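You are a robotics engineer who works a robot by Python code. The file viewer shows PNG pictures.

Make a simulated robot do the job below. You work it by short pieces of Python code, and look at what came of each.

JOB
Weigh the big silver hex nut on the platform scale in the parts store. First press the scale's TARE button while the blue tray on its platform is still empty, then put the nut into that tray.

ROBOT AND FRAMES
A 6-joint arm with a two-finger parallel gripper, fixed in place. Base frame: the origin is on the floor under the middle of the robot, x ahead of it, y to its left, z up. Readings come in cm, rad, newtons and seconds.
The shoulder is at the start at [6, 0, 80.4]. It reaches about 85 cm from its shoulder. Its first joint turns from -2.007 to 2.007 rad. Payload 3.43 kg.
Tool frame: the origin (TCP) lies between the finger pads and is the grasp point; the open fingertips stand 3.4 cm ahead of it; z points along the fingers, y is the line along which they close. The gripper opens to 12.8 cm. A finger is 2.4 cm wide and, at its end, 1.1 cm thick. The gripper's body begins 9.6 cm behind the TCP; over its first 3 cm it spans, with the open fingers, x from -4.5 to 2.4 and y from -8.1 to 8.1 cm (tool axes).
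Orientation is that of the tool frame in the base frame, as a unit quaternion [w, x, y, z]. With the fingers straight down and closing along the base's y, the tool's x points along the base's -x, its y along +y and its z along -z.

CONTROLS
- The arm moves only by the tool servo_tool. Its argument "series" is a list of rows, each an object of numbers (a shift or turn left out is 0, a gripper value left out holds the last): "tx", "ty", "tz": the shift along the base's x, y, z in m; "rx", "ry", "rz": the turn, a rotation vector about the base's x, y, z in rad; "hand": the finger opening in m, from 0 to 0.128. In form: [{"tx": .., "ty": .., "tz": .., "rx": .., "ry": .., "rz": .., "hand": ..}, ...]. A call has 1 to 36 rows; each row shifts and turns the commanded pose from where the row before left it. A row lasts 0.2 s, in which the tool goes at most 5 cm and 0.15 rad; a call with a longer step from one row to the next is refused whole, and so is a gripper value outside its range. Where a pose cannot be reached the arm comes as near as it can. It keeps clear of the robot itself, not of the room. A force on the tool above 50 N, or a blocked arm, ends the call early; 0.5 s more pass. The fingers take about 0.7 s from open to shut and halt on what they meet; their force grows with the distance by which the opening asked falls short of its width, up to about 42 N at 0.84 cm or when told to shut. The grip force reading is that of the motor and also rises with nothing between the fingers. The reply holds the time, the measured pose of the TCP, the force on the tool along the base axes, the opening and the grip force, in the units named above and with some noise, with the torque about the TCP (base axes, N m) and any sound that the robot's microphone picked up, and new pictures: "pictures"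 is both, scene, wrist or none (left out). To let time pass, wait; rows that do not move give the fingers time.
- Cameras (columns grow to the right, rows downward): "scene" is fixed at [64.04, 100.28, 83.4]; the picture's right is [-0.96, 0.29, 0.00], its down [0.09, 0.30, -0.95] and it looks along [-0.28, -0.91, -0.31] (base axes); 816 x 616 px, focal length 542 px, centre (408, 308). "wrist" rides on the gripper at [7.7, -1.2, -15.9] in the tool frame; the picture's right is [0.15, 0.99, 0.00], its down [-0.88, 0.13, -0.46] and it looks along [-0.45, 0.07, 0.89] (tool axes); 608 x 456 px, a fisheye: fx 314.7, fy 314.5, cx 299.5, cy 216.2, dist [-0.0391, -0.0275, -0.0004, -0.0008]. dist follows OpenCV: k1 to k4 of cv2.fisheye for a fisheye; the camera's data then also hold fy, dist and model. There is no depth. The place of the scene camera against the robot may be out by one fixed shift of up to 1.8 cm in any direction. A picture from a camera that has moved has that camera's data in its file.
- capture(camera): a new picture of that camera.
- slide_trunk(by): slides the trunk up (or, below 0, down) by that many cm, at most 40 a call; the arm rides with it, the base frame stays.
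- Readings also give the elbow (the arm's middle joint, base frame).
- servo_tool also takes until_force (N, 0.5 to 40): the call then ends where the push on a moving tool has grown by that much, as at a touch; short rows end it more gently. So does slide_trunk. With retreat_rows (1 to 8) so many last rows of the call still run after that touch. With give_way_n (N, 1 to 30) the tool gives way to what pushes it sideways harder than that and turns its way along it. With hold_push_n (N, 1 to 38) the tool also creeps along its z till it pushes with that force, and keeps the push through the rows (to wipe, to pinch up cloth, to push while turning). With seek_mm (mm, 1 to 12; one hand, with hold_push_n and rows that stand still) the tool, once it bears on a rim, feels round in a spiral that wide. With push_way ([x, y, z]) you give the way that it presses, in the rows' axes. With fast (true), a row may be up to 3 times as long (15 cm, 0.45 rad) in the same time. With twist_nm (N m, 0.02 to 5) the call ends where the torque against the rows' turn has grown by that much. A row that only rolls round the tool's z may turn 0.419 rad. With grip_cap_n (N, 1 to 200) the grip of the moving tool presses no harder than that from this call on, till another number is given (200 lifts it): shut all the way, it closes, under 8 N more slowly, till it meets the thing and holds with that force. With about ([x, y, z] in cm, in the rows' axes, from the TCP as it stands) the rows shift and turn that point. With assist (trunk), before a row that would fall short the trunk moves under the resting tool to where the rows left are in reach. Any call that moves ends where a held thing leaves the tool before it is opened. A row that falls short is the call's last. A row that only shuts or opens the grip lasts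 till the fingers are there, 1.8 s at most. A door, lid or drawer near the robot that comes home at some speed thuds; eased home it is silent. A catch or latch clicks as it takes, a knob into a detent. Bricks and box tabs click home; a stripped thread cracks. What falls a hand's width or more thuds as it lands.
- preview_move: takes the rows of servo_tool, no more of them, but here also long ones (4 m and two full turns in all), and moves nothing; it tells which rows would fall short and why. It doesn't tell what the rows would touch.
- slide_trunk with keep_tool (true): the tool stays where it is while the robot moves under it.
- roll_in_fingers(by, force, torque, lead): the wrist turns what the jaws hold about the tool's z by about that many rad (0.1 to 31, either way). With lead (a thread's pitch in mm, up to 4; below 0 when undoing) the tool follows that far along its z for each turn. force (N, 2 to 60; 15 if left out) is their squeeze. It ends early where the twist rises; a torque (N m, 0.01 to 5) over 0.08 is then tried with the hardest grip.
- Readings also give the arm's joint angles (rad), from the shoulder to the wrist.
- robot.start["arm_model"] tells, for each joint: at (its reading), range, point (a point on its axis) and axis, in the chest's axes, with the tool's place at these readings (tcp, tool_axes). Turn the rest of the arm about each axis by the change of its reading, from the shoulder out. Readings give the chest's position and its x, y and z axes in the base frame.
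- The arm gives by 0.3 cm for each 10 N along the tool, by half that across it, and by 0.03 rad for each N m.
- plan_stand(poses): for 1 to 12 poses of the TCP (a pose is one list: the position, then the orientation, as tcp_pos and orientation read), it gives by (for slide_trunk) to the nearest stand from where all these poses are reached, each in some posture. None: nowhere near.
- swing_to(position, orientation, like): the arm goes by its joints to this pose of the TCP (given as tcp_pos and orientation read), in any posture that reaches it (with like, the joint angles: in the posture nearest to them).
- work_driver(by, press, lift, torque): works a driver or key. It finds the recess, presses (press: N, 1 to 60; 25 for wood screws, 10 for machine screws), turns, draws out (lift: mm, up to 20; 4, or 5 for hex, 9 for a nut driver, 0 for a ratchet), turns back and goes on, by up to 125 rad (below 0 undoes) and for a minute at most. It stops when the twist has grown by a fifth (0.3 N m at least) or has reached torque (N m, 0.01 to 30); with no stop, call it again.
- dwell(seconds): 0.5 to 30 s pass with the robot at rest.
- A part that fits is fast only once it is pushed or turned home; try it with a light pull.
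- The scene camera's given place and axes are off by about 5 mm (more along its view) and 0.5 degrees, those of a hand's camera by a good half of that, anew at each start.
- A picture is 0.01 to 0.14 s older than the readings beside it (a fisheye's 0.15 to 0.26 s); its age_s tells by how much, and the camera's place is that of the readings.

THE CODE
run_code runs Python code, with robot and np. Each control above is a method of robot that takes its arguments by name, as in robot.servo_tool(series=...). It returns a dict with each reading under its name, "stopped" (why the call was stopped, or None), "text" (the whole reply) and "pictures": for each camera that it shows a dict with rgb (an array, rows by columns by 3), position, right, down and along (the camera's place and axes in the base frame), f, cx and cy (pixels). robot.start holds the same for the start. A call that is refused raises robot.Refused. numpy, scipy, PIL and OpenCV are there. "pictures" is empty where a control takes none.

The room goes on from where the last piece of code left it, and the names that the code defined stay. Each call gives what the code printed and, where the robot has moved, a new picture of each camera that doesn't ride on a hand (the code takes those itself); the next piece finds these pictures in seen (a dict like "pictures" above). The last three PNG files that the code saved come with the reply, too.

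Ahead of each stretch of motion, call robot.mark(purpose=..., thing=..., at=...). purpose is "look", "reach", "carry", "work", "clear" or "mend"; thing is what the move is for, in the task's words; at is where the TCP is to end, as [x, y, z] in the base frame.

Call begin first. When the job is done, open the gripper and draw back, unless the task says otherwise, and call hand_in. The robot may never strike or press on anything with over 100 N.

Request:
begin()

```text
The code runs in /workdir/runs/start0.
time: 0.0
tcp_pos: [38.62, -30.86, 87.8]
orientation: [0.0, 0.0, 1.0, 0.0]
ft_force: [0.9, 0.1, -0.4]
wrist_torque: [-0.01, 0.0, -0.01]
grip_width: 12.8
finger_force: 0.0
joint angles: [0.759, 0.414, 0.0, 1.051, 0.0, 1.676, -0.759]
elbow: [17.03, -10.25, 106.0]
trunk travel left (down, up): [-48.4, 50.6]
chest position: [0.11, 0.03, 80.44]
chest axes: [[1.0, 0.0002, 0.0], [-0.0002, 1.0, 0.0], [0.0, 0.0, 1.0]]
at 0 s; pictures: scene
```

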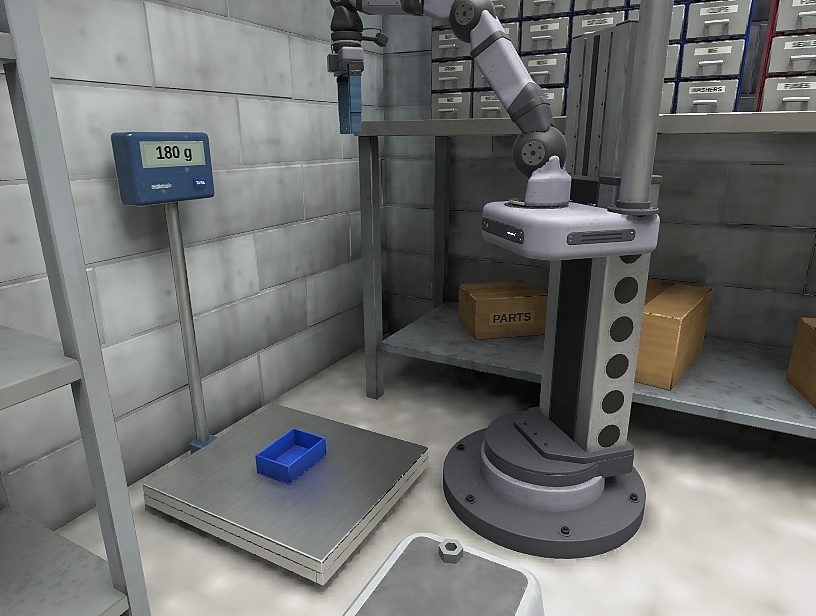

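```python
from PIL import Image
import cv2
print({k:v for k,v in robot.start.items() if k not in ('pictures',)})
s=robot.capture(camera='scene'); w=robot.capture(camera='wrist')
S0=s['pictures']['scene']; W0=w['pictures']['wrist']
for p in (S0,W0): print({k:v for k,v in p.items() if k!='rgb'})
Image.fromarray(W0['rgb']).save('w0.png')
Image.fromarray(S0['rgb']).resize((1632,1232),Image.LANCZOS).save('s0.png')
```

```text
{'stopped': None, 'text': 'time: 0.0\ntcp_pos: [38.62, -30.86, 87.8]\norientation: [0.0, 0.0, 1.0, 0.0]\nft_force: [0.9, 0.1, -0.4]\nwrist_torque: [-0.01, 0.0, -0.01]\ngrip_width: 12.8\nfinger_force: 0.0\njoint angles: [0.759, 0.414, 0.0, 1.051, 0.0, 1.676, -0.759]\nelbow: [17.03, -10.25, 106.0]\ntrunk travel left (down, up): [-48.4, 50.6]\nchest position: [0.11, 0.03, 80.44]\nchest axes: [[1.0, 0.0002, 0.0], [-0.0002, 1.0, 0.0], [0.0, 0.0, 1.0]]', 'time': 0.0, 'tcp_pos': [38.62, -30.86, 87.8], 'orientation': [0.0, 0.0, 1.0, 0.0], 'ft_force': [0.9, 0.1, -0.4], 'wrist_torque': [-0.01, 0.0, -0.01], 'grip_width': 12.8, 'finger_force': 0.0, 'joint angles': [0.759, 0.414, 0.0, 1.051, 0.0, 1.676, -0.759], 'elbow': [17.03, -10.25, 106.0], 'trunk travel left (down, up)': [-48.4, 50.6], 'chest position': [0.11, 0.03, 80.44], 'chest axes': [[1.0, 0.0002, 0.0], [-0.0002, 1.0, 0.0], [0.0, 0.0, 1.0]], 'arm_model': {'at': [0.75869, 0.41417, 0.0, 1.05139, 0.0, 1.67621, -0.75887], 'range': [[-1.95477, 1.95477], [-0.31416, 2.70526], [0.0, 0.0], [0.03491, 2.56563], [-2.86234, 2.86234], [-2.00713, 2.00713], [-3.00197, 3.00197]], 'point': [[6.0, 0.0, -10.0], [6.0, 0.0, 0.0], [8.6, -2.47, 8.16], [17.0, -10.43, 25.78], [23.73, -16.81, 30.28], [38.6, -30.9, 32.45], [38.6, -30.9, 25.45]], 'axis': [[0.0, 0.0, -1.0], [0.688, 0.7257, 0.0], [0.0, 0.0, 0.0], [0.688, 0.7257, 0.0], [0.7217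, -0.6842, 0.1051], [0.688, 0.7257, 0.0], [-0.0001, 0.0, -1.0]], 'slides': [False, False, False, False, False, False, False], 'tcp': [38.6, -30.9, 7.35], 'tool_axes': [[-1.0, -0.0002, 0.0001], [-0.0002, 1.0, 0.0], [-0.0001, 0.0, -1.0]]}}
{'position': array([ 64.04, 100.28,  83.4 ]), 'right': array([-0.9571,  0.2897,  0.    ]), 'down': array([ 0.0895,  0.2958, -0.951 ]), 'along': array([-0.2755, -0.9103, -0.309 ]), 'f': 541.7, 'cx': 408.0, 'cy': 308.0, 'age_s': 0.066}
{'position': array([ 30.89, -32.  , 103.62]), 'right': array([-1.471e-01,  9.892e-01,  3.000e-04]), 'down': array([0.8803, 0.1308, 0.456 ]), 'along': array([ 0.451 ,  0.0673, -0.89  ]), 'f': 314.7, 'cx': 299.5, 'cy': 216.2, 'fy': 314.5, 'dist': array([-0.0391, -0.0275, -0.0004, -0.0008]), 'model': 'fisheye', 'age_s': 0.243}
at 0 s; pictures: w0.png, s0.png
```

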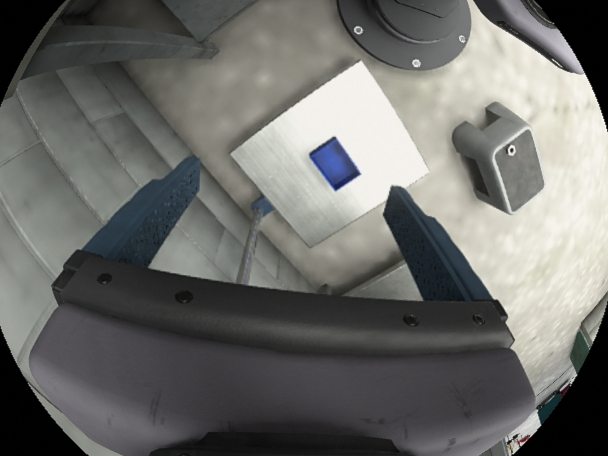

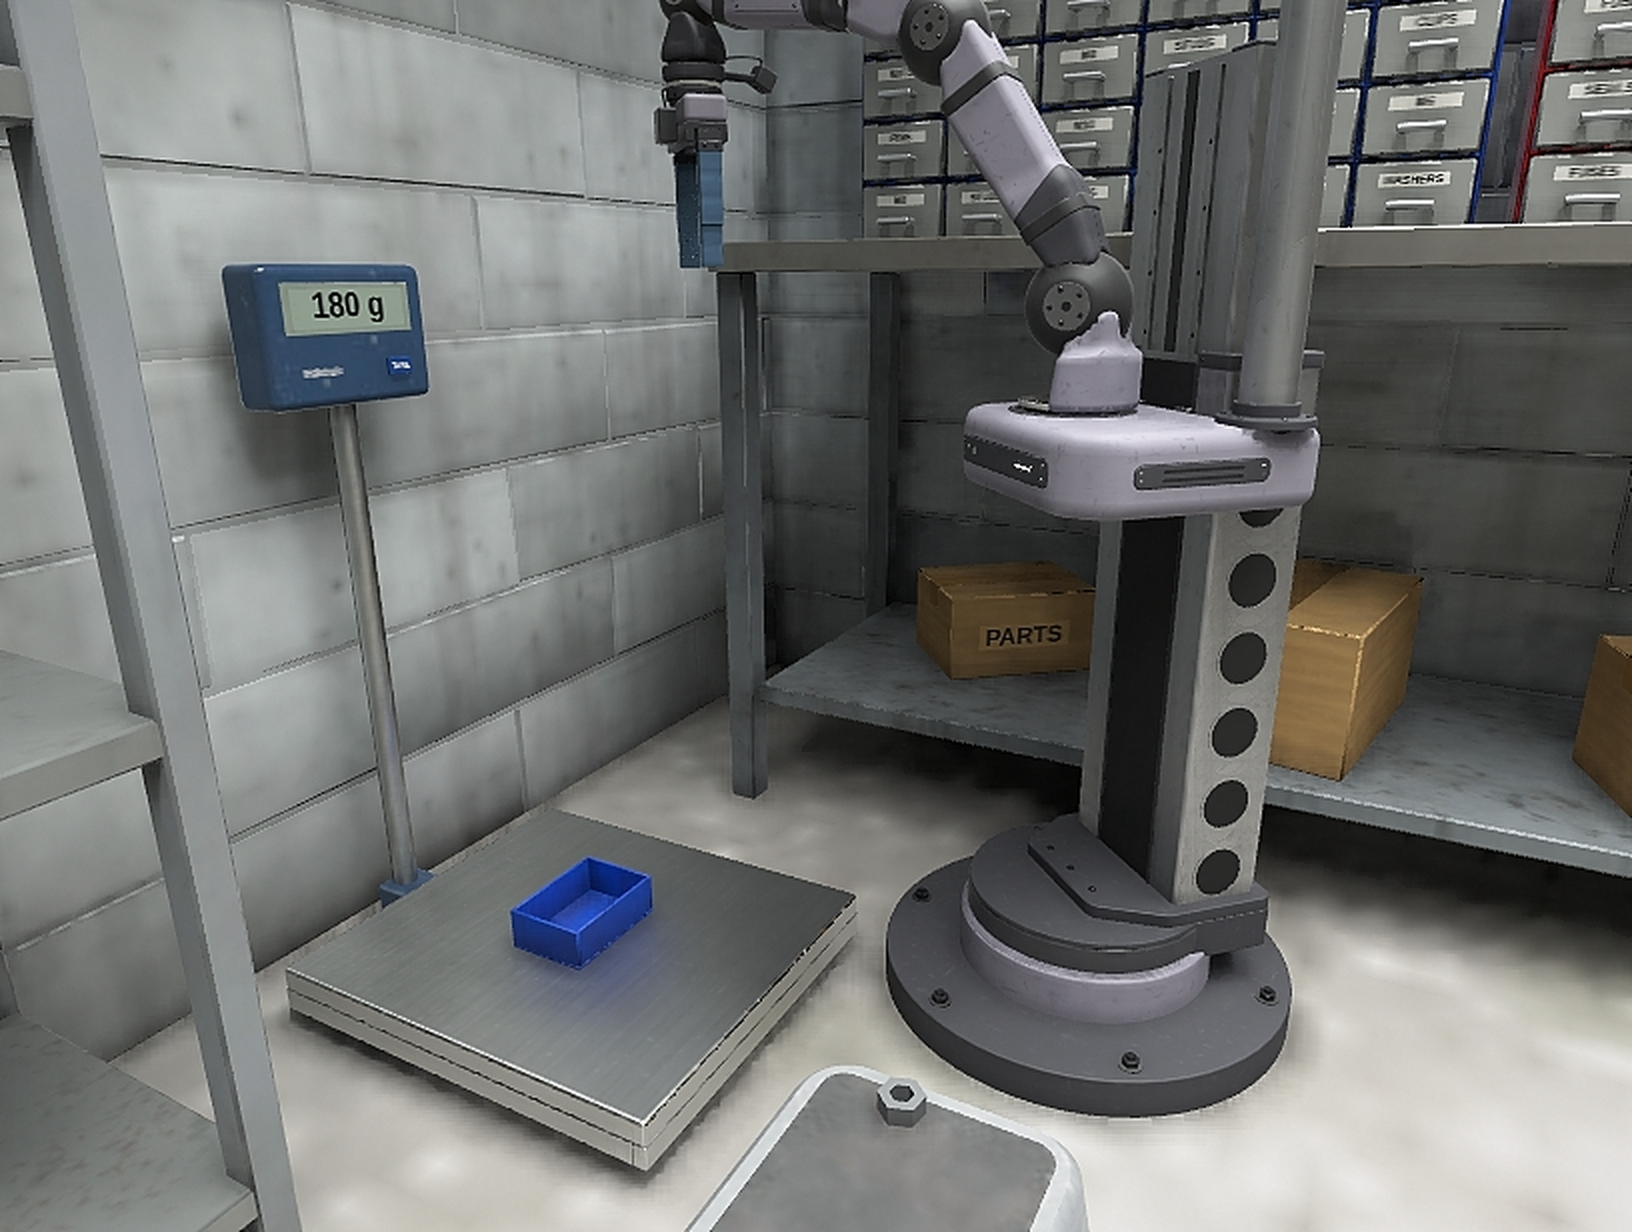

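```python
def crop(p,box,k,name):
    im=Image.fromarray(p['rgb'] if isinstance(p,dict) else p).crop(box); im=im.resize((im.width*k,im.height*k),Image.BICUBIC); im.save(name)
def ray(p,u,v):
    if p.get('model')=='fisheye':
        K=np.array([[p['f'],0,p['cx']],[0,p['fy'],p['cy']],[0,0,1.]])
        x,y=cv2.fisheye.undistortPoints(np.array([[[u,v]]],float),K,np.array(p['dist'],float))[0,0]
    else:
        x,y=(u-p['cx'])/p['f'],(v-p['cy'])/p['f']
    d=x*np.array(p['right'])+y*np.array(p['down'])+np.array(p['along'])
    return np.array(p['position'],float),d/np.linalg.norm(d)
def proj(p,P):
    d=np.array(P,float)-p['position']; c=np.array([d@p['right'],d@p['down'],d@p['along']])
    if p.get('model')=='fisheye':
        r=np.hypot(c[0],c[1]); th=np.arctan2(r,c[2]); k=p['dist']
        td=th*(1+k[0]*th**2+k[1]*th**4+k[2]*th**6+k[3]*th**8)
        return np.array([p['cx']+p['f']*td*c[0]/r,p['cy']+p['fy']*td*c[1]/r])
    return np.array([p['cx']+p['f']*c[0]/c[2],p['cy']+p['f']*c[1]/c[2]])
def tri(*obs):
    A=np.zeros((3,3));b=np.zeros(3);R=[]
    for p,u,v in obs:
        o,d=ray(p,u,v);M=np.eye(3)-np.outer(d,d);A+=M;b+=M@o;R.append((o,M))
    P=np.linalg.solve(A,b)
    return P.round(2),[round(float(np.linalg.norm(M@(P-o))),2) for o,M in R]
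def onz(p,u,v,z):
    o,d=ray(p,u,v);return o+d*(z-o[2])/d[2]
def avg(cam,n=6):
    L=[robot.capture(camera=cam)['pictures'][cam] for i in range(n)]
    p=dict(L[-1]);p['rgb']=np.mean([l['rgb'] for l in L],0).round().astype(np.uint8);return p
S0=avg('scene');W0=avg('wrist')
crop(W0,(210,40,450,300),5,'a.png')
crop(W0,(440,90,560,230),8,'b.png')
crop(S0,(100,115,230,225),8,'c.png')
```

```text
at 0 s; pictures: a.png, b.png, c.png
```

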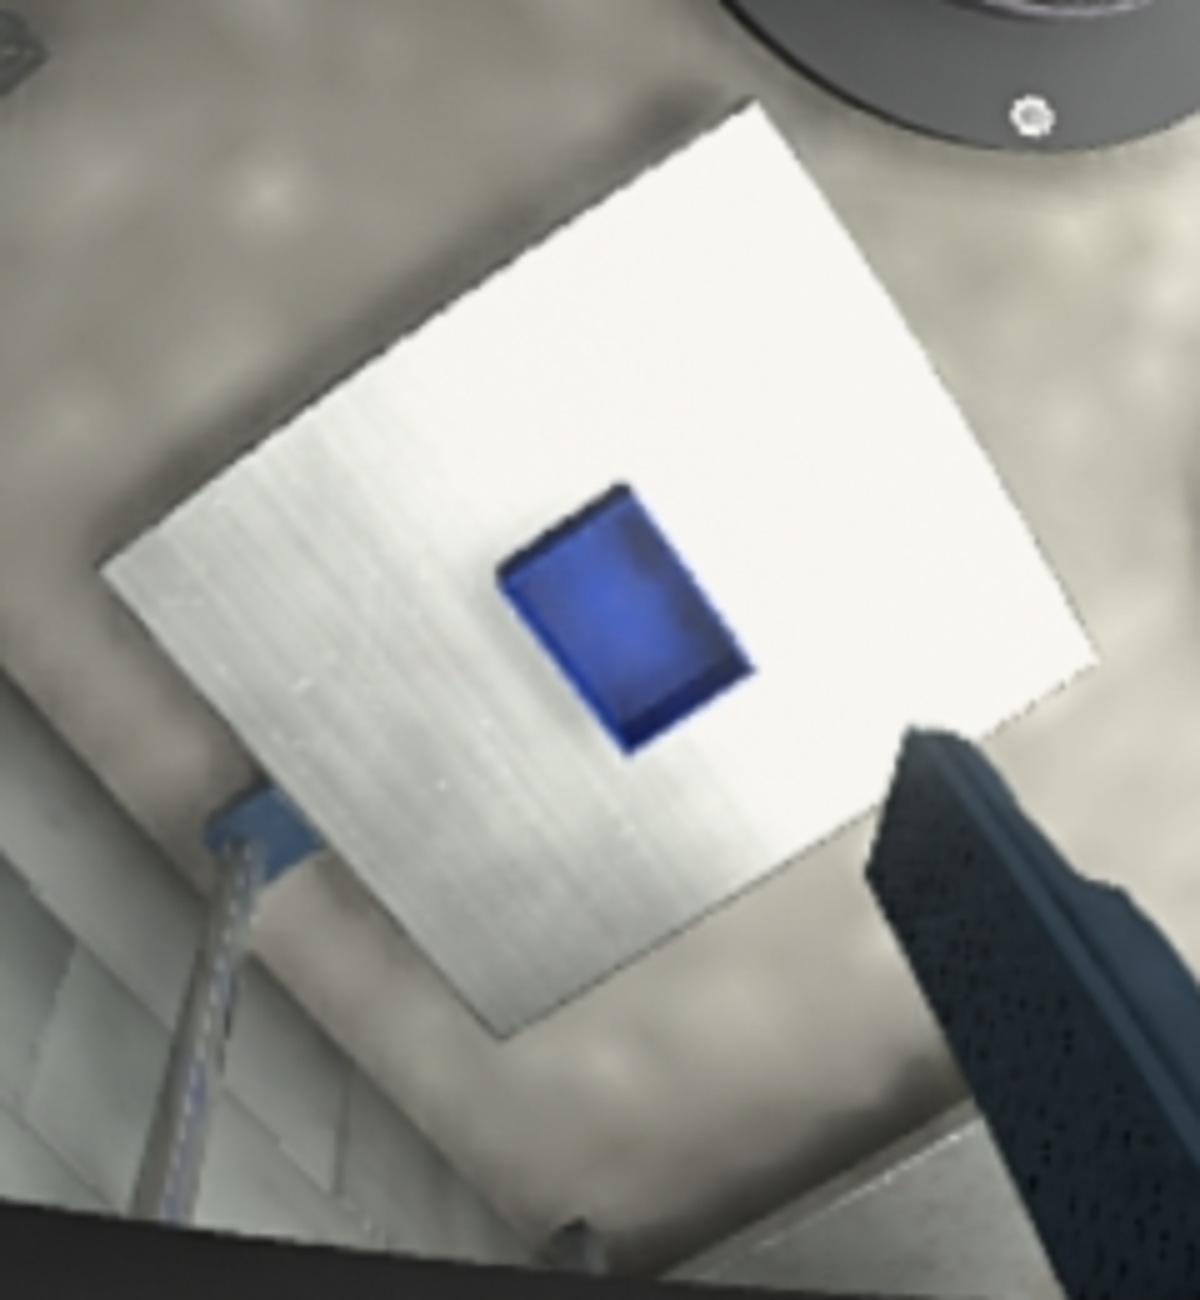

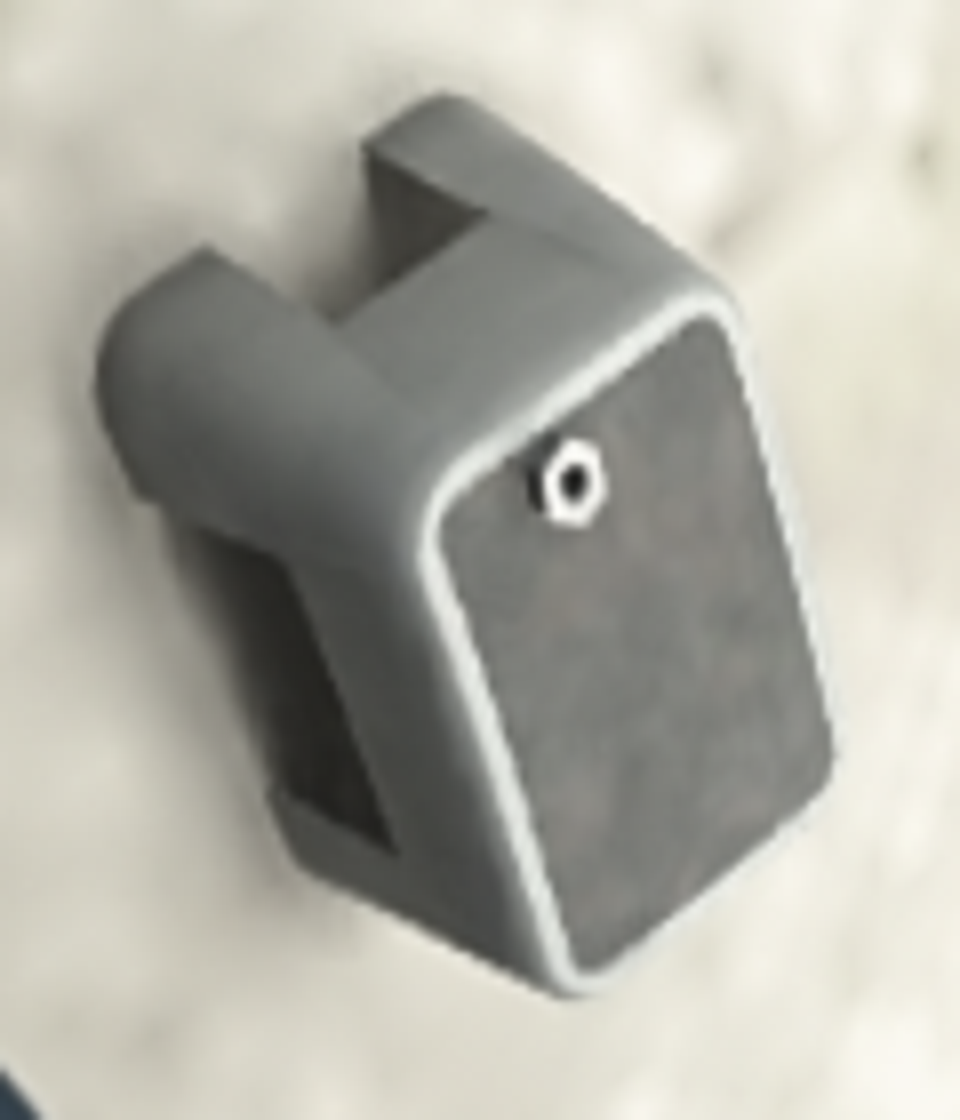

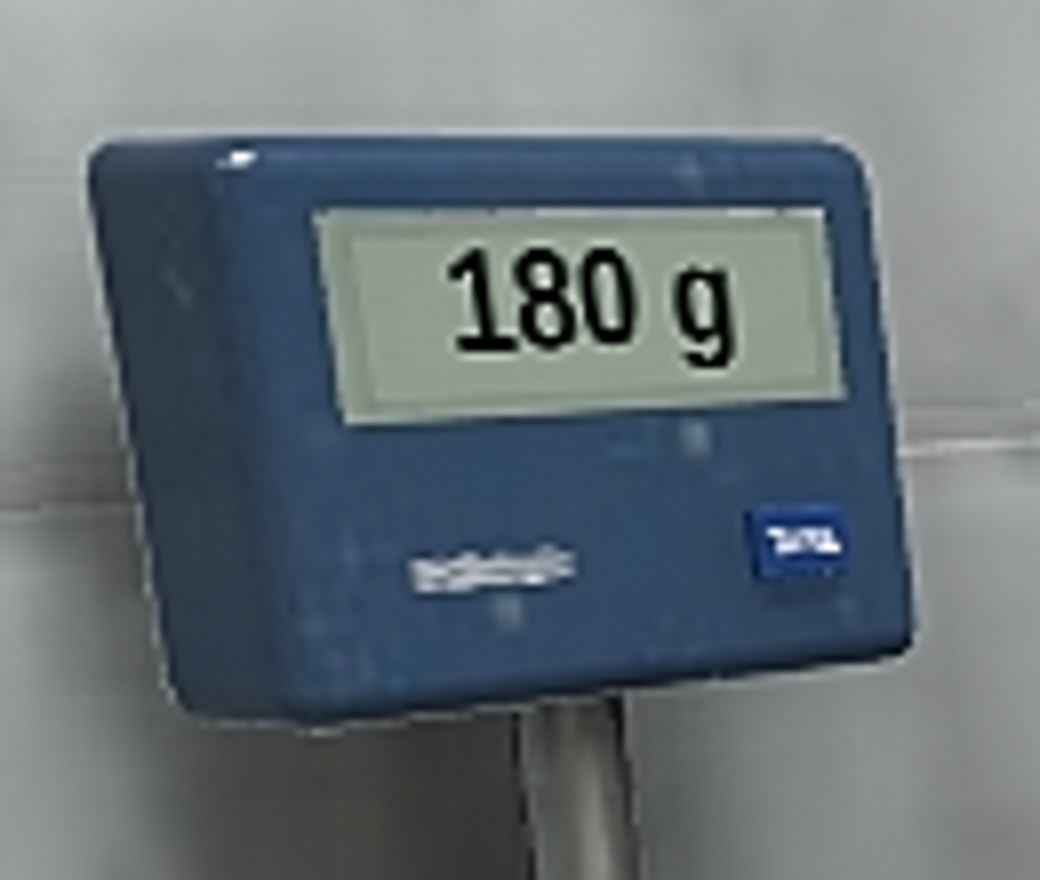

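```python
def A(x,y): return (W0,210+x/5-.5,40+y/5-.5)
def B(x,y): return (W0,440+x/8-.5,90+y/8-.5)
def S2(x,y): return (S0,x/2-.5,y/2-.5)
pl=[tri(A(757,99),S2(857,894)),tri(A(1101,660),S2(643,1126)),tri(A(503,1041),S2(287,968)),tri(A(98,570),S2(548,808))]
for x in pl: print(x)
print('nut',tri(B(573,482),S2(901,1094)))
print('tray',tri(A(628,493),S2(652,877)),tri(A(757,670),S2(579,935)),tri(A(629,757),S2(511,910)),tri(A(497,579),S2(587,857)))
print('post',tri(A(237,850),S2(406,880)))
print('bolt',tri(A(1032,116),S2(1131,1060)),tri(A(1032,116),S2(940,996)))
crop(S0,(235,410,345,500),10,'a.png')
crop(S0,(400,515,500,595),12,'b.png')
crop(S0,(130,380,450,600),4,'c.png')
```

```text
(array([ 24.26, -14.1 ,   6.77]), [0.18, 0.18])
(array([56.04, 17.35,  6.8 ]), [0.09, 0.09])
(array([ 91.92, -18.9 ,   6.67]), [0.31, 0.31])
(array([ 60.68, -50.63,   6.16]), [0.24, 0.24])
nut (array([38.27, 37.36, 22.96]), [0.0, 0.0])
tray (array([ 49.77, -18.29,  11.38]), [0.27, 0.27]) (array([59.53, -8.18, 11.6 ]), [0.27, 0.27]) (array([ 66.62, -15.14,  11.84]), [0.19, 0.19]) (array([ 56.71, -25.27,  11.39]), [0.06, 0.06])
post (array([ 80.53, -39.72,   3.93]), [0.41, 0.41])
bolt (array([10.98, 11.85, -2.48]), [9.9, 9.9]) (array([20.52,  4.58,  4.06]), [0.11, 0.11])
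at 0 s; pictures: a.png, b.png, c.png
```

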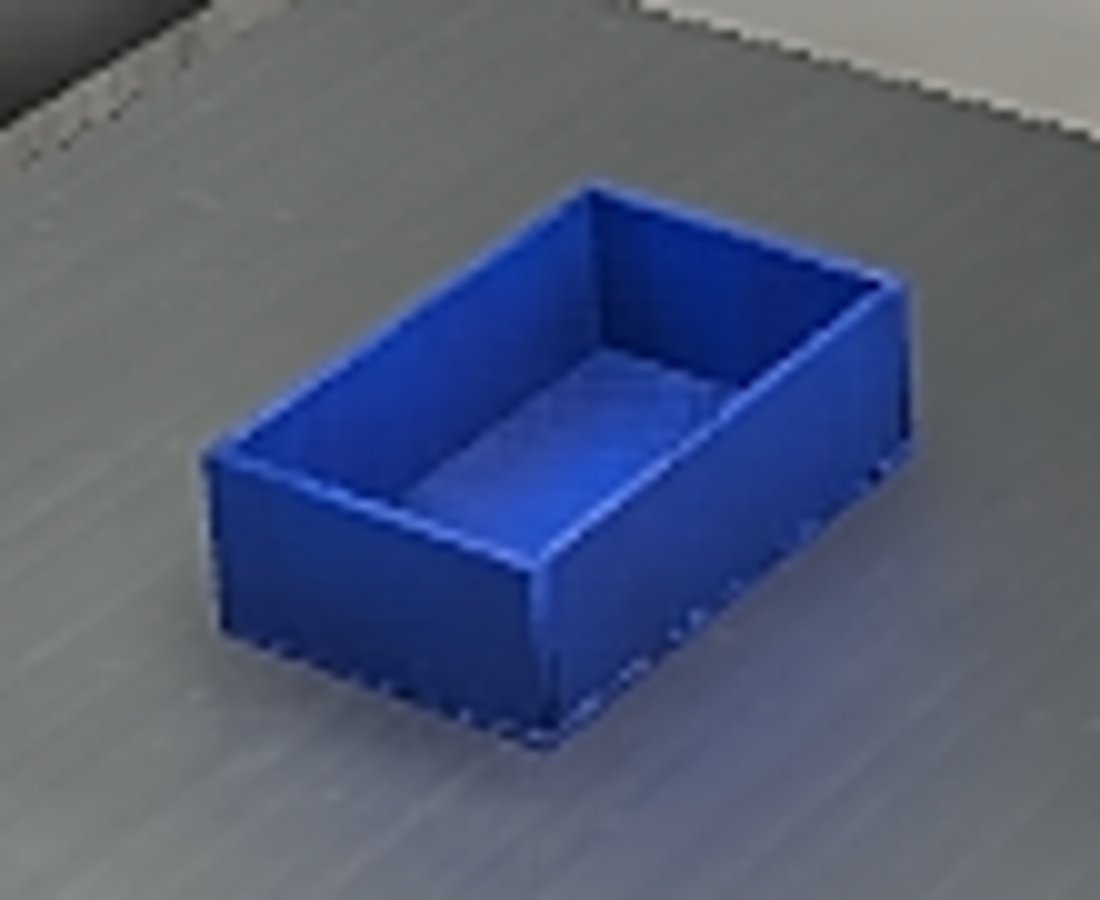

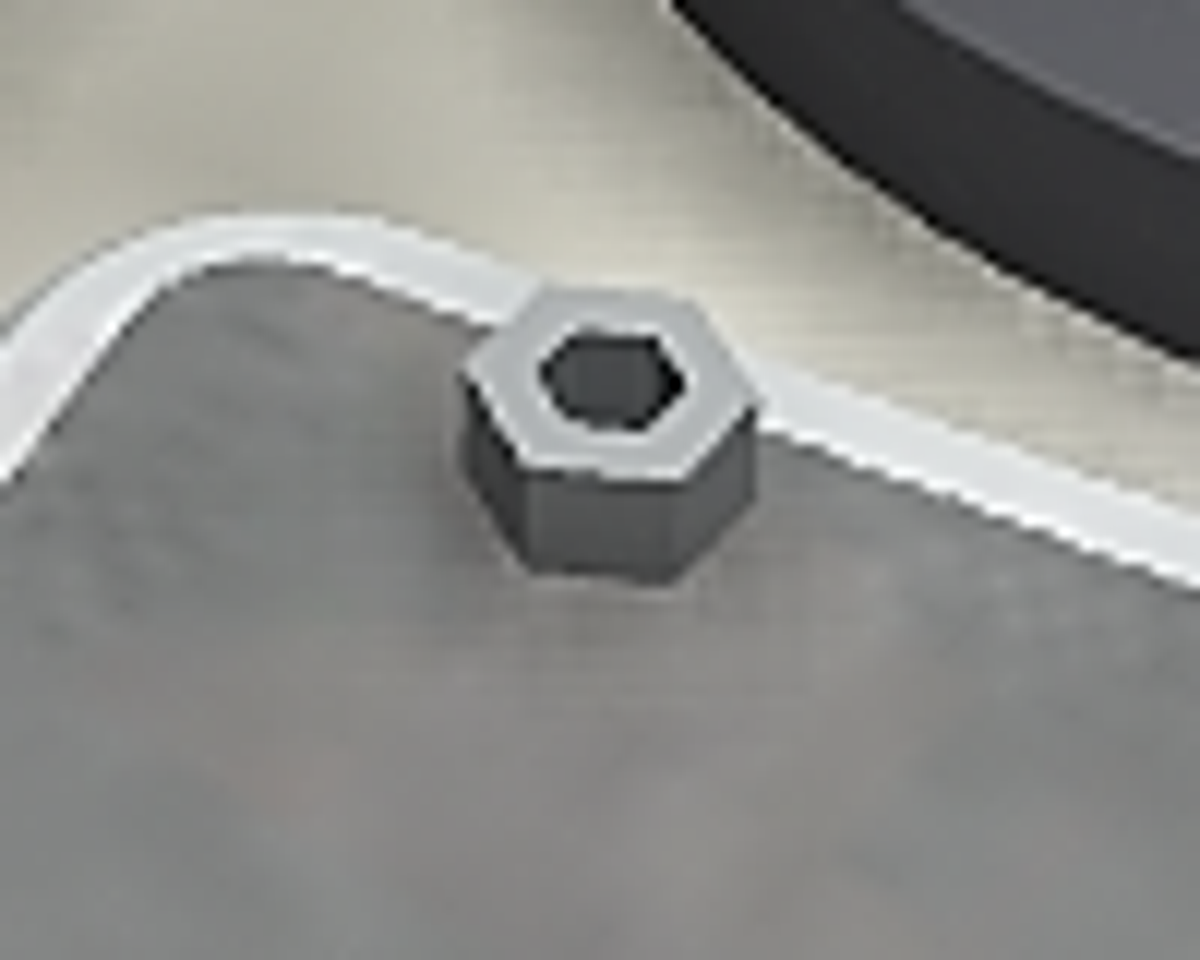

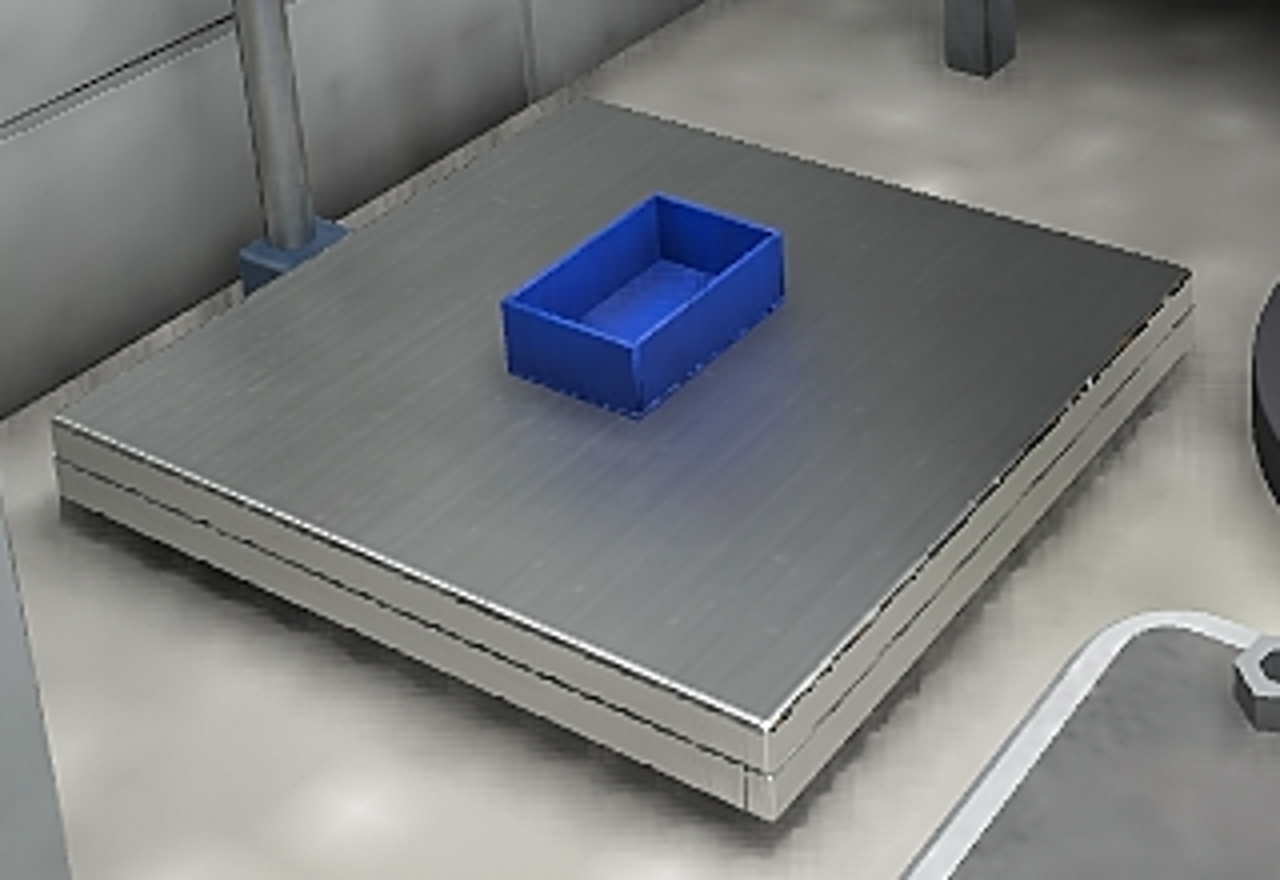

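```python
from scipy.optimize import least_squares
from scipy.spatial.transform import Rotation as Rot, Slerp
def C(x,y): return np.array([100+x/8-.5,115+y/8-.5])
disp=[C(313,211),C(826,208),C(847,397),C(343,426)]
def axes(yaw,tilt):
    n=np.array([np.cos(yaw)*np.cos(tilt),np.sin(yaw)*np.cos(tilt),np.sin(tilt)])
    r=np.array([-np.sin(yaw),np.cos(yaw),0]); u=np.cross(n,r); return n,r,u
def res(x,fix=None):
    n,r,u=axes(x[0] if fix is None else fix,x[1]); o,d=ray(S0,x[2],x[3]); c=o+d*136
    P=[c-r*x[4]+u*x[5],c+r*x[4]+u*x[5],c+r*x[4]-u*x[5],c-r*x[4]-u*x[5]]
    return np.concatenate([proj(S0,p)-q for p,q in zip(P,disp)])
for fix in (None,np.radians(135)):
    f=least_squares(res,[2.36,0,172,154,7,3],args=(fix,));print(np.degrees(f.x[:2]),f.x[2:],f.fun.round(2))
print('post top',proj(S0,[80.5,-39.6,68]),C(568,705))
for z in (60,65,67,69,70): print(z,proj(S0,[80.5,-39.6,z]))
n,r,u=axes(np.radians(135),0)
for off in (2,3,4,5):
    p0=np.array([80.5,-39.6,70])+n*off
    out=[]
    for q in (C(803,541),C(225,150),C(865,148),C(915,650),C(295,725)):
        o,d=ray(S0,*q);P=o+d*((p0-o)@n)/(d@n);out.append((P.round(1),round((P-p0)@r,1)))
    print(off,out)
def N(x,y): return (S0,400+x/12-.5,515+y/12-.5)
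hx=np.array([onz(*N(*q),22.96) for q in [(543,284),(686,293),(762,396),(685,480),(527,467),(461,368)]])
c=hx.mean(0);print(c,np.linalg.norm(hx-c,axis=1),np.degrees(np.arctan2((hx-c)[:,1],(hx-c)[:,0])))
for h in (1.5,1.8,2,2.2): print(h,(proj(S0,hx[3]-[0,0,h])+.5-[400,515])*12)
```

```text
[129.48907039  -0.40927675] [173.93520661 153.35871432   7.882426     2.70342851] [-0.02  0.25  0.02 -0.28 -0.02  0.07  0.02 -0.07]
[135.21803965  -0.37312835] [174.16017328 153.33218965   8.46577897   2.70071289] [-0.03  0.31  0.03 -0.34 -0.04 -0.18  0.04  0.16]
post top [169.00571803 200.73609362] [170.5   202.625]
60 [173.54928545 234.47027848]
65 [170.73004425 213.53853148]
67 [169.58327144 205.02419848]
69 [168.42535963 196.42716284]
70 [167.84217576 192.09725405]
2 [(array([ 73.5, -43.8,  71.8]), np.float64(7.9)), (array([ 85.8, -31.5,  83.1]), np.float64(-9.5)), (array([ 70.6, -46.7,  83.2]), np.float64(12.0)), (array([ 70.7, -46.5,  68.1]), np.float64(11.8)), (array([ 86.2, -31.1,  68.2]), np.float64(-10.0))]
3 [(array([ 73.4, -42.5,  71.9]), np.float64(7.1)), (array([ 85.6, -30.2,  83.2]), np.float64(-10.2)), (array([ 70.5, -45.3,  83.2]), np.float64(11.1)), (array([ 70.7, -45.2,  68.3]), np.float64(10.9)), (array([ 86. , -29.9,  68.4]), np.float64(-10.8))]
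4 [(array([ 73.3, -41.1,  72. ]), np.float64(6.2)), (array([ 85.4, -29. ,  83.2]), np.float64(-10.9)), (array([ 70.5, -44. ,  83.2]), np.float64(10.2)), (array([ 70.6, -43.8,  68.4]), np.float64(10.0)), (array([ 85.8, -28.7,  68.5]), np.float64(-11.5))]
5 [(array([ 73.2, -39.8,  72.1]), np.float64(5.3)), (array([ 85.2, -27.8,  83.2]), np.float64(-11.7)), (array([ 70.4, -42.6,  83.2]), np.float64(9.3)), (array([ 70.5, -42.5,  68.5]), np.float64(9.1)), (array([ 85.6, -27.5,  68.6]), np.float64(-12.2))]
[38.18810385 37.31067302 22.96      ] [1.88134018 1.90799611 1.93015289 1.90014132 1.89747572 1.91269338] [ -83.27337598 -141.98540918  154.89339476   98.24522332   35.42699005
  -23.27920663]
1.5 [681.57014271 575.77309749]
1.8 [680.91525393 594.92846516]
2 [680.479483   607.67467867]
2.2 [680.04436763 620.40171753]
at 0 s; pictures: none, as the robot has not moved
```

```python
def q2R(q): return Rot.from_quat([q[1],q[2],q[3],q[0]])
def R2q(R):
    q=R.as_quat();return [float(q[3]),float(q[0]),float(q[1]),float(q[2])]
def Rzy(z,y):
    z=np.array(z,float);z/=np.linalg.norm(z);y=np.array(y,float);y-=z*(y@z);y/=np.linalg.norm(y)
    return Rot.from_matrix(np.c_[np.cross(y,z),y,z])
def Rdown(deg): # closing line direction in the base
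    a=np.radians(deg);return Rzy([0,0,-1],[np.cos(a),np.sin(a),0])
def mkrows(P,Rs,H=None):
    rows=[]
    for i in range(1,len(P)):
        d=(np.array(P[i])-P[i-1])/100;rv=(Rs[i]*Rs[i-1].inv()).as_rotvec()
        row=dict(zip(('tx','ty','tz','rx','ry','rz'),map(float,np.r_[d,rv])))
        if H is not None and H[i] is not None: row['hand']=float(H[i])
        rows.append(row)
    return rows
def ease(n,a=0.25):
    t=(np.arange(n)+.5)/n;v=np.minimum(1,np.minimum(t,1-t)/a);return np.r_[0,np.cumsum(v)/v.sum()]
def line(st,p1,R1,n,hand=None):
    p0=np.array(st['tcp_pos']);R0=q2R(st['orientation']);s=ease(n).clip(0,1)
    sl=Slerp([0,1],Rot.concatenate([R0,R1]))
    return mkrows([p0+(np.array(p1)-p0)*k for k in s],[sl(k) for k in s],[hand]*(n+1))
st=robot.start
nrm=np.array([-0.705,0.709,0]);nrm/=np.linalg.norm(nrm)
btn=np.array([73.4,-42.2,72.0])
Rp=Rzy(-nrm,[0.709,0.705,0]);print(Rp.as_matrix().round(2))
rows=line(st,btn+nrm*12.4,Rp,17,hand=0.0)
print(robot.preview_move(series=rows+[dict(tx=-nrm[0]*.1,ty=-nrm[1]*.1)])['text'])
for a in (126.5,66.5,186.5):
    print(a,robot.plan_stand(poses=[[38.2,37.3,25.2]+R2q(Rdown(a)),[58.2,-16.7,11]+R2q(Rdown(45.7))])['text'])
print(robot.plan_stand(poses=[list(btn+nrm*3.4)+R2q(Rp),[38.2,37.3,25.2]+R2q(Rdown(126.5)),[58.2,-16.7,11]+R2q(Rdown(45.7))])['text'])
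print(robot.plan_stand(poses=[[38.2,37.3,25.2]+R2q(Rdown(126.5))])['text'])
```

```text
[[ 0.    0.71  0.71]
 [ 0.    0.71 -0.71]
 [-1.    0.    0.  ]]
every row is in reach
126.5 by: -30.0
66.5 by: -30.0
186.5 by: -30.0
by: -30.0
by: -30.0
at 0 s; pictures: scene
```

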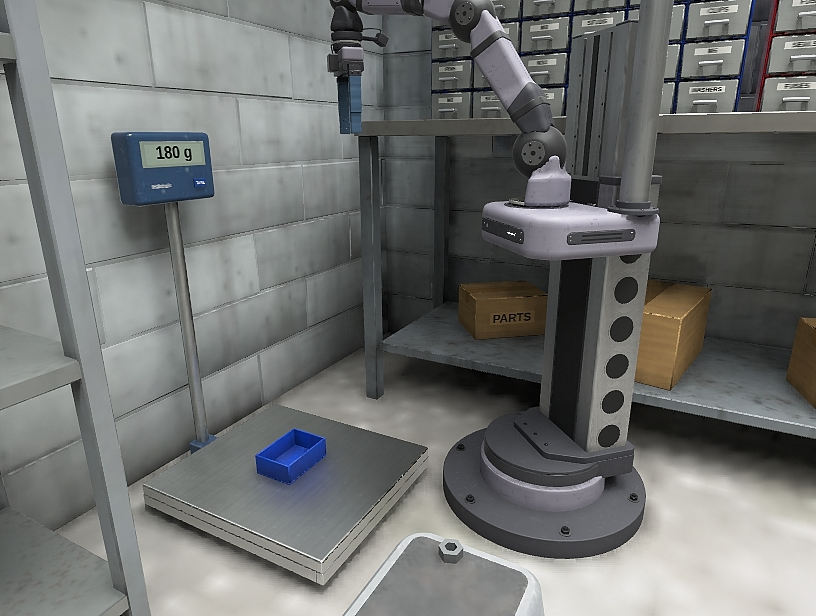

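```python
M=robot.start['arm_model']
def fk(q,chest=(0.11,0.03,80.44),pts=False):
    R=Rot.identity();t=np.zeros(3);J=[]
    for i in range(7):
        a=np.array(M['axis'][i]);p=np.array(M['point'][i]);J.append(R.apply(p)+t+chest)
        Ri=Rot.from_rotvec(a*(q[i]-M['at'][i]))
        t=t+R.apply(p-Ri.apply(p));R=R*Ri
    P=R.apply(M['tcp'])+t+chest;Rt=R*Rot.from_matrix(np.array(M['tool_axes']).T)
    return (P,Rt,J) if pts else (P,Rt)
idx=[0,1,3,4,5,6]
def ik(P,R,q0,chest=(0.11,0.03,80.44)):
    def full(x): q=np.zeros(7);q[idx]=x;return q
    def f(x):
        p,r=fk(full(x),chest);return np.r_[(p-P)/30,(r*R.inv()).as_rotvec()]
    rg=np.array(M['range'])[idx]
    s=least_squares(f,np.clip(np.array(q0,float)[idx],rg[:,0]+1e-3,rg[:,1]-1e-3),bounds=(rg[:,0],rg[:,1]));return full(s.x),np.linalg.norm(s.fun)
q0=np.array(st['joint angles'])
pre=btn+nrm*12.4
q1,e=ik(pre,Rp,[.4,1,0,1.4,0,-1,0]);print(q1.round(2),e)
print(ik(btn+nrm*3,Rp,q1))
for s in np.linspace(0,1,11):
    p,r=fk(q0+(q1-q0)*s);tip=p+r.apply([0,0,3.4]);print(p.round(1),r.apply([0,0,1]).round(2),round((tip-btn)@nrm,1))
for dz in (0,-15,-20,-25,-30,-35,-40):
    ch=(0.11,0.03,80.44+dz)
    print(dz,[(x[0].round(2),round(x[1],3)) for x in (ik([38.2,37.3,25],Rdown(126.5),[-.8,1,0,1,0,1,0],ch),ik([58.2,-16.7,10.5],Rdown(45.7),[.3,1,0,1,0,1,0],ch))])
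```

```text
[ 0.37  0.89  0.    1.72  0.48 -1.09 -0.24] 8.438105832708909e-15
(array([ 0.43918253,  1.11186136,  0.        ,  1.22439575,  0.48352811,
       -0.82622718, -0.34180422]), np.float64(4.260938833867399e-12))
[ 38.7 -30.9  87.8] [ 0. -0. -1.] 32.5
[ 45.1 -32.5  84. ] [ 0.15 -0.07 -0.99] 26.3
[ 51.1 -33.6  80.7] [ 0.3  -0.13 -0.94] 20.8
[ 56.4 -34.1  78.1] [ 0.44 -0.19 -0.88] 16.2
[ 60.9 -34.5  76. ] [ 0.56 -0.26 -0.79] 12.3
[ 64.4 -34.6  74.3] [ 0.65 -0.33 -0.68] 9.4
[ 66.7 -34.8  73.1] [ 0.72 -0.41 -0.56] 7.3
[ 67.8 -34.8  72.2] [ 0.76 -0.49 -0.43] 6.2
[ 67.8 -34.7  71.7] [ 0.76 -0.58 -0.3 ] 6.1
[ 66.7 -34.3  71.7] [ 0.74 -0.65 -0.15] 7.0
[ 64.7 -33.4  72. ] [ 0.71 -0.71 -0.  ] 9.0
0 [(array([-0.86,  1.71,  0.  ,  0.82,  0.  ,  0.61,  0.22]), np.float64(0.0)), (array([0.31, 2.18, 0.  , 0.23, 0.  , 0.59, 0.46]), np.float64(0.296))]
-15 [(array([-0.86,  1.2 ,  0.  ,  1.33,  0.  ,  0.61,  0.22]), np.float64(0.0)), (array([0.31, 1.96, 0.  , 0.23, 0.  , 0.92, 0.46]), np.float64(0.052))]
-20 [(array([-0.86,  1.07,  0.  ,  1.41,  0.  ,  0.67,  0.22]), np.float64(0.0)), (array([0.31, 1.78, 0.  , 0.44, 0.  , 0.93, 0.46]), np.float64(0.0))]
-25 [(array([-0.86,  0.94,  0.  ,  1.46,  0.  ,  0.74,  0.22]), np.float64(0.0)), (array([0.31, 1.53, 0.  , 0.78, 0.  , 0.84, 0.46]), np.float64(0.0))]
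-30 [(array([-0.86,  0.83,  0.  ,  1.47,  0.  ,  0.84,  0.22]), np.float64(0.0)), (array([0.31, 1.36, 0.  , 0.94, 0.  , 0.84, 0.46]), np.float64(0.0))]
-35 [(array([-0.86,  0.74,  0.  ,  1.46,  0.  ,  0.94,  0.22]), np.float64(0.0)), (array([0.31, 1.23, 0.  , 1.04, 0.  , 0.88, 0.46]), np.float64(0.0))]
-40 [(array([-0.86,  0.66,  0.  ,  1.42,  0.  ,  1.06,  0.22]), np.float64(0.0)), (array([0.31, 1.11, 0.  , 1.09, 0.  , 0.94, 0.46]), np.float64(0.0))]
at 0 s; pictures: none, as the robot has not moved
```

```python
def hybrid(st,Pts,w,q1):
    # TCP on the given points, wrist joints blended by w
    ch=np.array(st['chest position']);q0=np.array(st['joint angles']);q=q0.copy();Rs=[];Q=[]
    for P,k in zip(Pts,w):
        q[4:]=q0[4:]+(q1[4:]-q0[4:])*k
        def f(x):
            qq=q.copy();qq[[0,1,3]]=x;return fk(qq,ch)[0]-P
        s=least_squares(f,q[[0,1,3]]);q[[0,1,3]]=s.x;Rs.append(fk(q,ch)[1]);Q.append(q.copy())
    return Rs,np.array(Q)
s=ease(18);p0=np.array(st['tcp_pos']);Pts=[p0+(pre-p0)*k for k in s]
Rs,Q=hybrid(st,Pts,s,q1);Rs[0]=q2R(st['orientation']);Rs[-1]=Rp
rows=mkrows(Pts,Rs,[0.0]*len(Pts))
def mx(rows): return max(np.linalg.norm([r['tx'],r['ty'],r['tz']]) for r in rows),max(np.linalg.norm([r['rx'],r['ry'],r['rz']]) for r in rows)
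print(Q[::3].round(2),mx(rows))
pv=robot.preview_move(series=rows)['text'];print(pv)
if pv.startswith('every row') and mx(rows)[1]<.15:
    robot.mark(purpose='reach',thing='TARE button',at=[float(x) for x in pre])
    st=robot.servo_tool(series=rows);print(st['text'])
    W1=avg('wrist');S1=avg('scene');crop(W1,(0,0,608,456),2,'a.png')
```

```text
[[ 0.76  0.41  0.    1.05  0.    1.68 -0.76]
 [ 0.75  0.34  0.    1.21  0.04  1.47 -0.72]
 [ 0.72  0.2   0.    1.58  0.13  0.91 -0.61]
 [ 0.65  0.21  0.    1.86  0.24  0.29 -0.5 ]
 [ 0.52  0.39  0.    1.96  0.35 -0.32 -0.38]
 [ 0.4   0.72  0.    1.84  0.45 -0.89 -0.28]
 [ 0.37  0.89  0.    1.72  0.48 -1.09 -0.24]] (np.float64(0.022545766926697904), np.float64(0.1319233757499559))
every row is in reach
time: 4.0
tcp_pos: [64.7, -33.64, 71.88]
orientation: [0.653, 0.271, 0.654, -0.271]
ft_force: [-0.6, 0.8, 0.2]
wrist_torque: [0.01, 0.01, 0.02]
grip_width: 0.04
finger_force: 30.0
joint angles: [0.368, 0.894, 0.0, 1.712, 0.478, -1.084, -0.237]
elbow: [29.56, -9.09, 96.14]
joints allow a turn about the tool's z of: [3.142, -2.618]
trunk travel left (down, up): [-48.4, 50.6]
chest position: [0.11, 0.03, 80.44]
chest axes: [[1.0, 0.0, 0.0001], [0.0, 1.0, 0.0], [-0.0001, 0.0, 1.0]]
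at 4 s; pictures: scene, a.png
```

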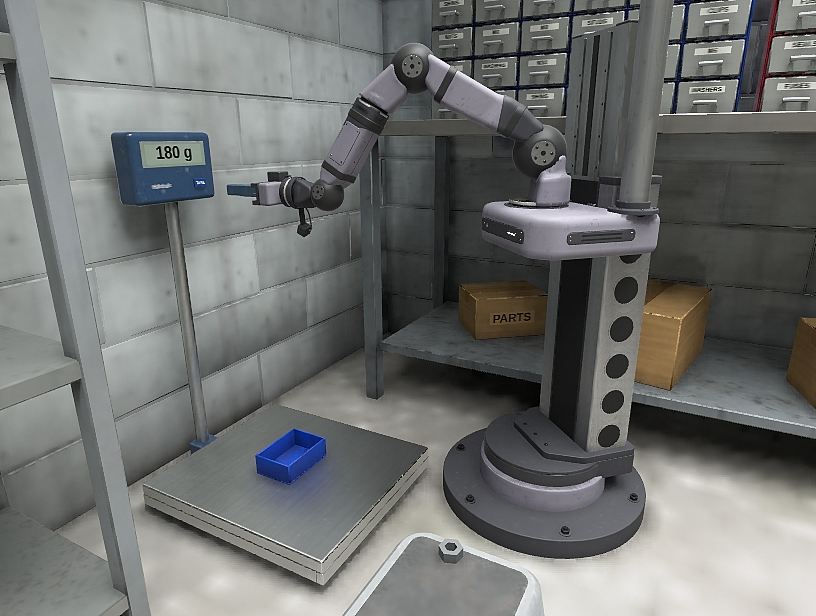

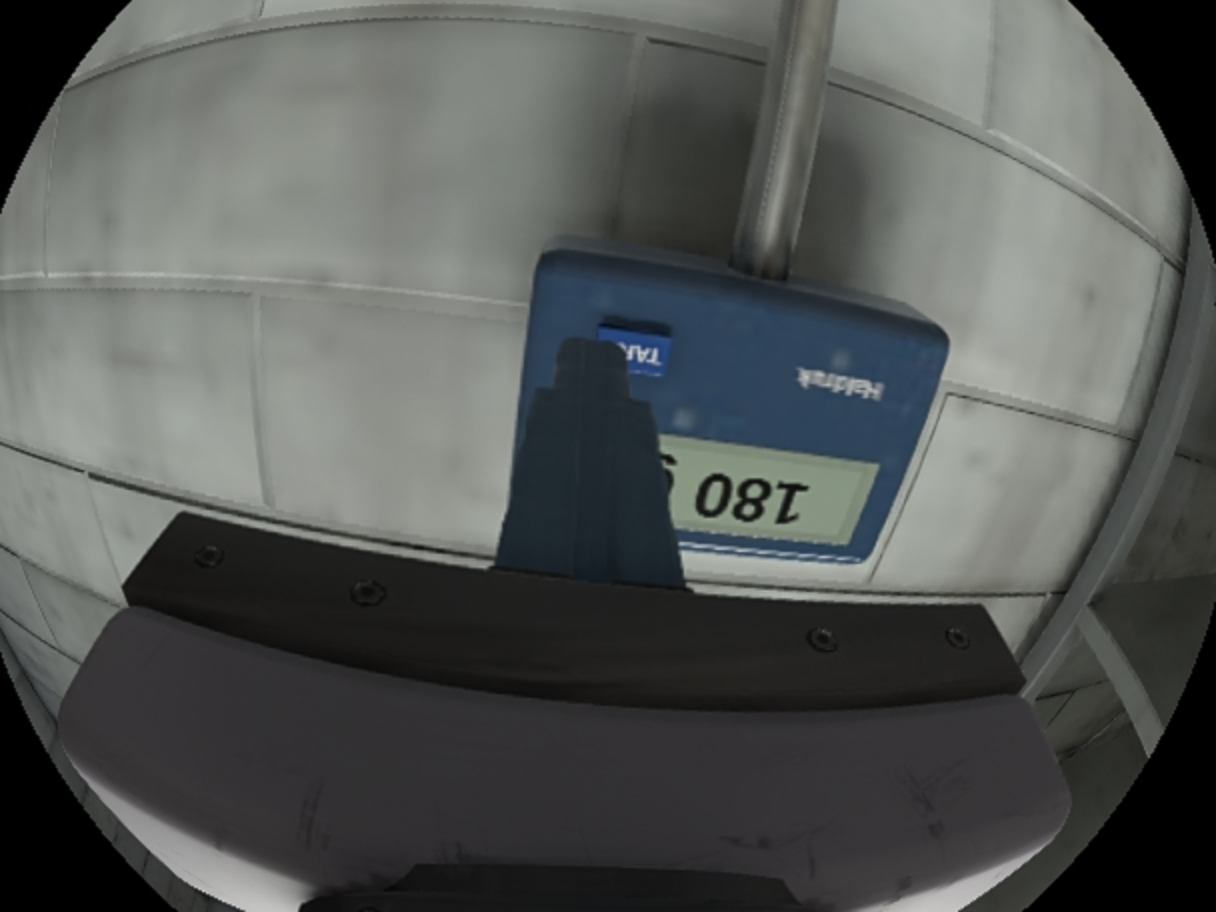

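```python
def bright(p,g=0.6): return (255*(p['rgb']/255.)**g).astype(np.uint8)
crop(bright(W1),(260,140,360,220),12,'a.png')
crop(bright(S1),(180,160,280,220),12,'b.png')
crop(bright(W1),(320,170,460,300),8,'c.png')
Rt=q2R(st['orientation']);tp=np.array(st['tcp_pos'])
for d in ([1.2,1.1,3.4],[1.2,-1.1,3.4],[-1.2,1.1,3.4],[1.2,0,3.4]):
    P=tp+Rt.apply(d);print(d,((proj(W1,P)+.5-[260,140])*12).round(),((proj(S1,P)+.5-[180,160])*12).round())
```

```text
[1.2, 1.1, 3.4] [694. 393.] [531. 359.]
[1.2, -1.1, 3.4] [292. 336.] [616. 349.]
[-1.2, 1.1, 3.4] [622. 788.] [518. 232.]
[1.2, 0, 3.4] [493. 364.] [574. 353.]
at 4 s; pictures: a.png, b.png, c.png
```

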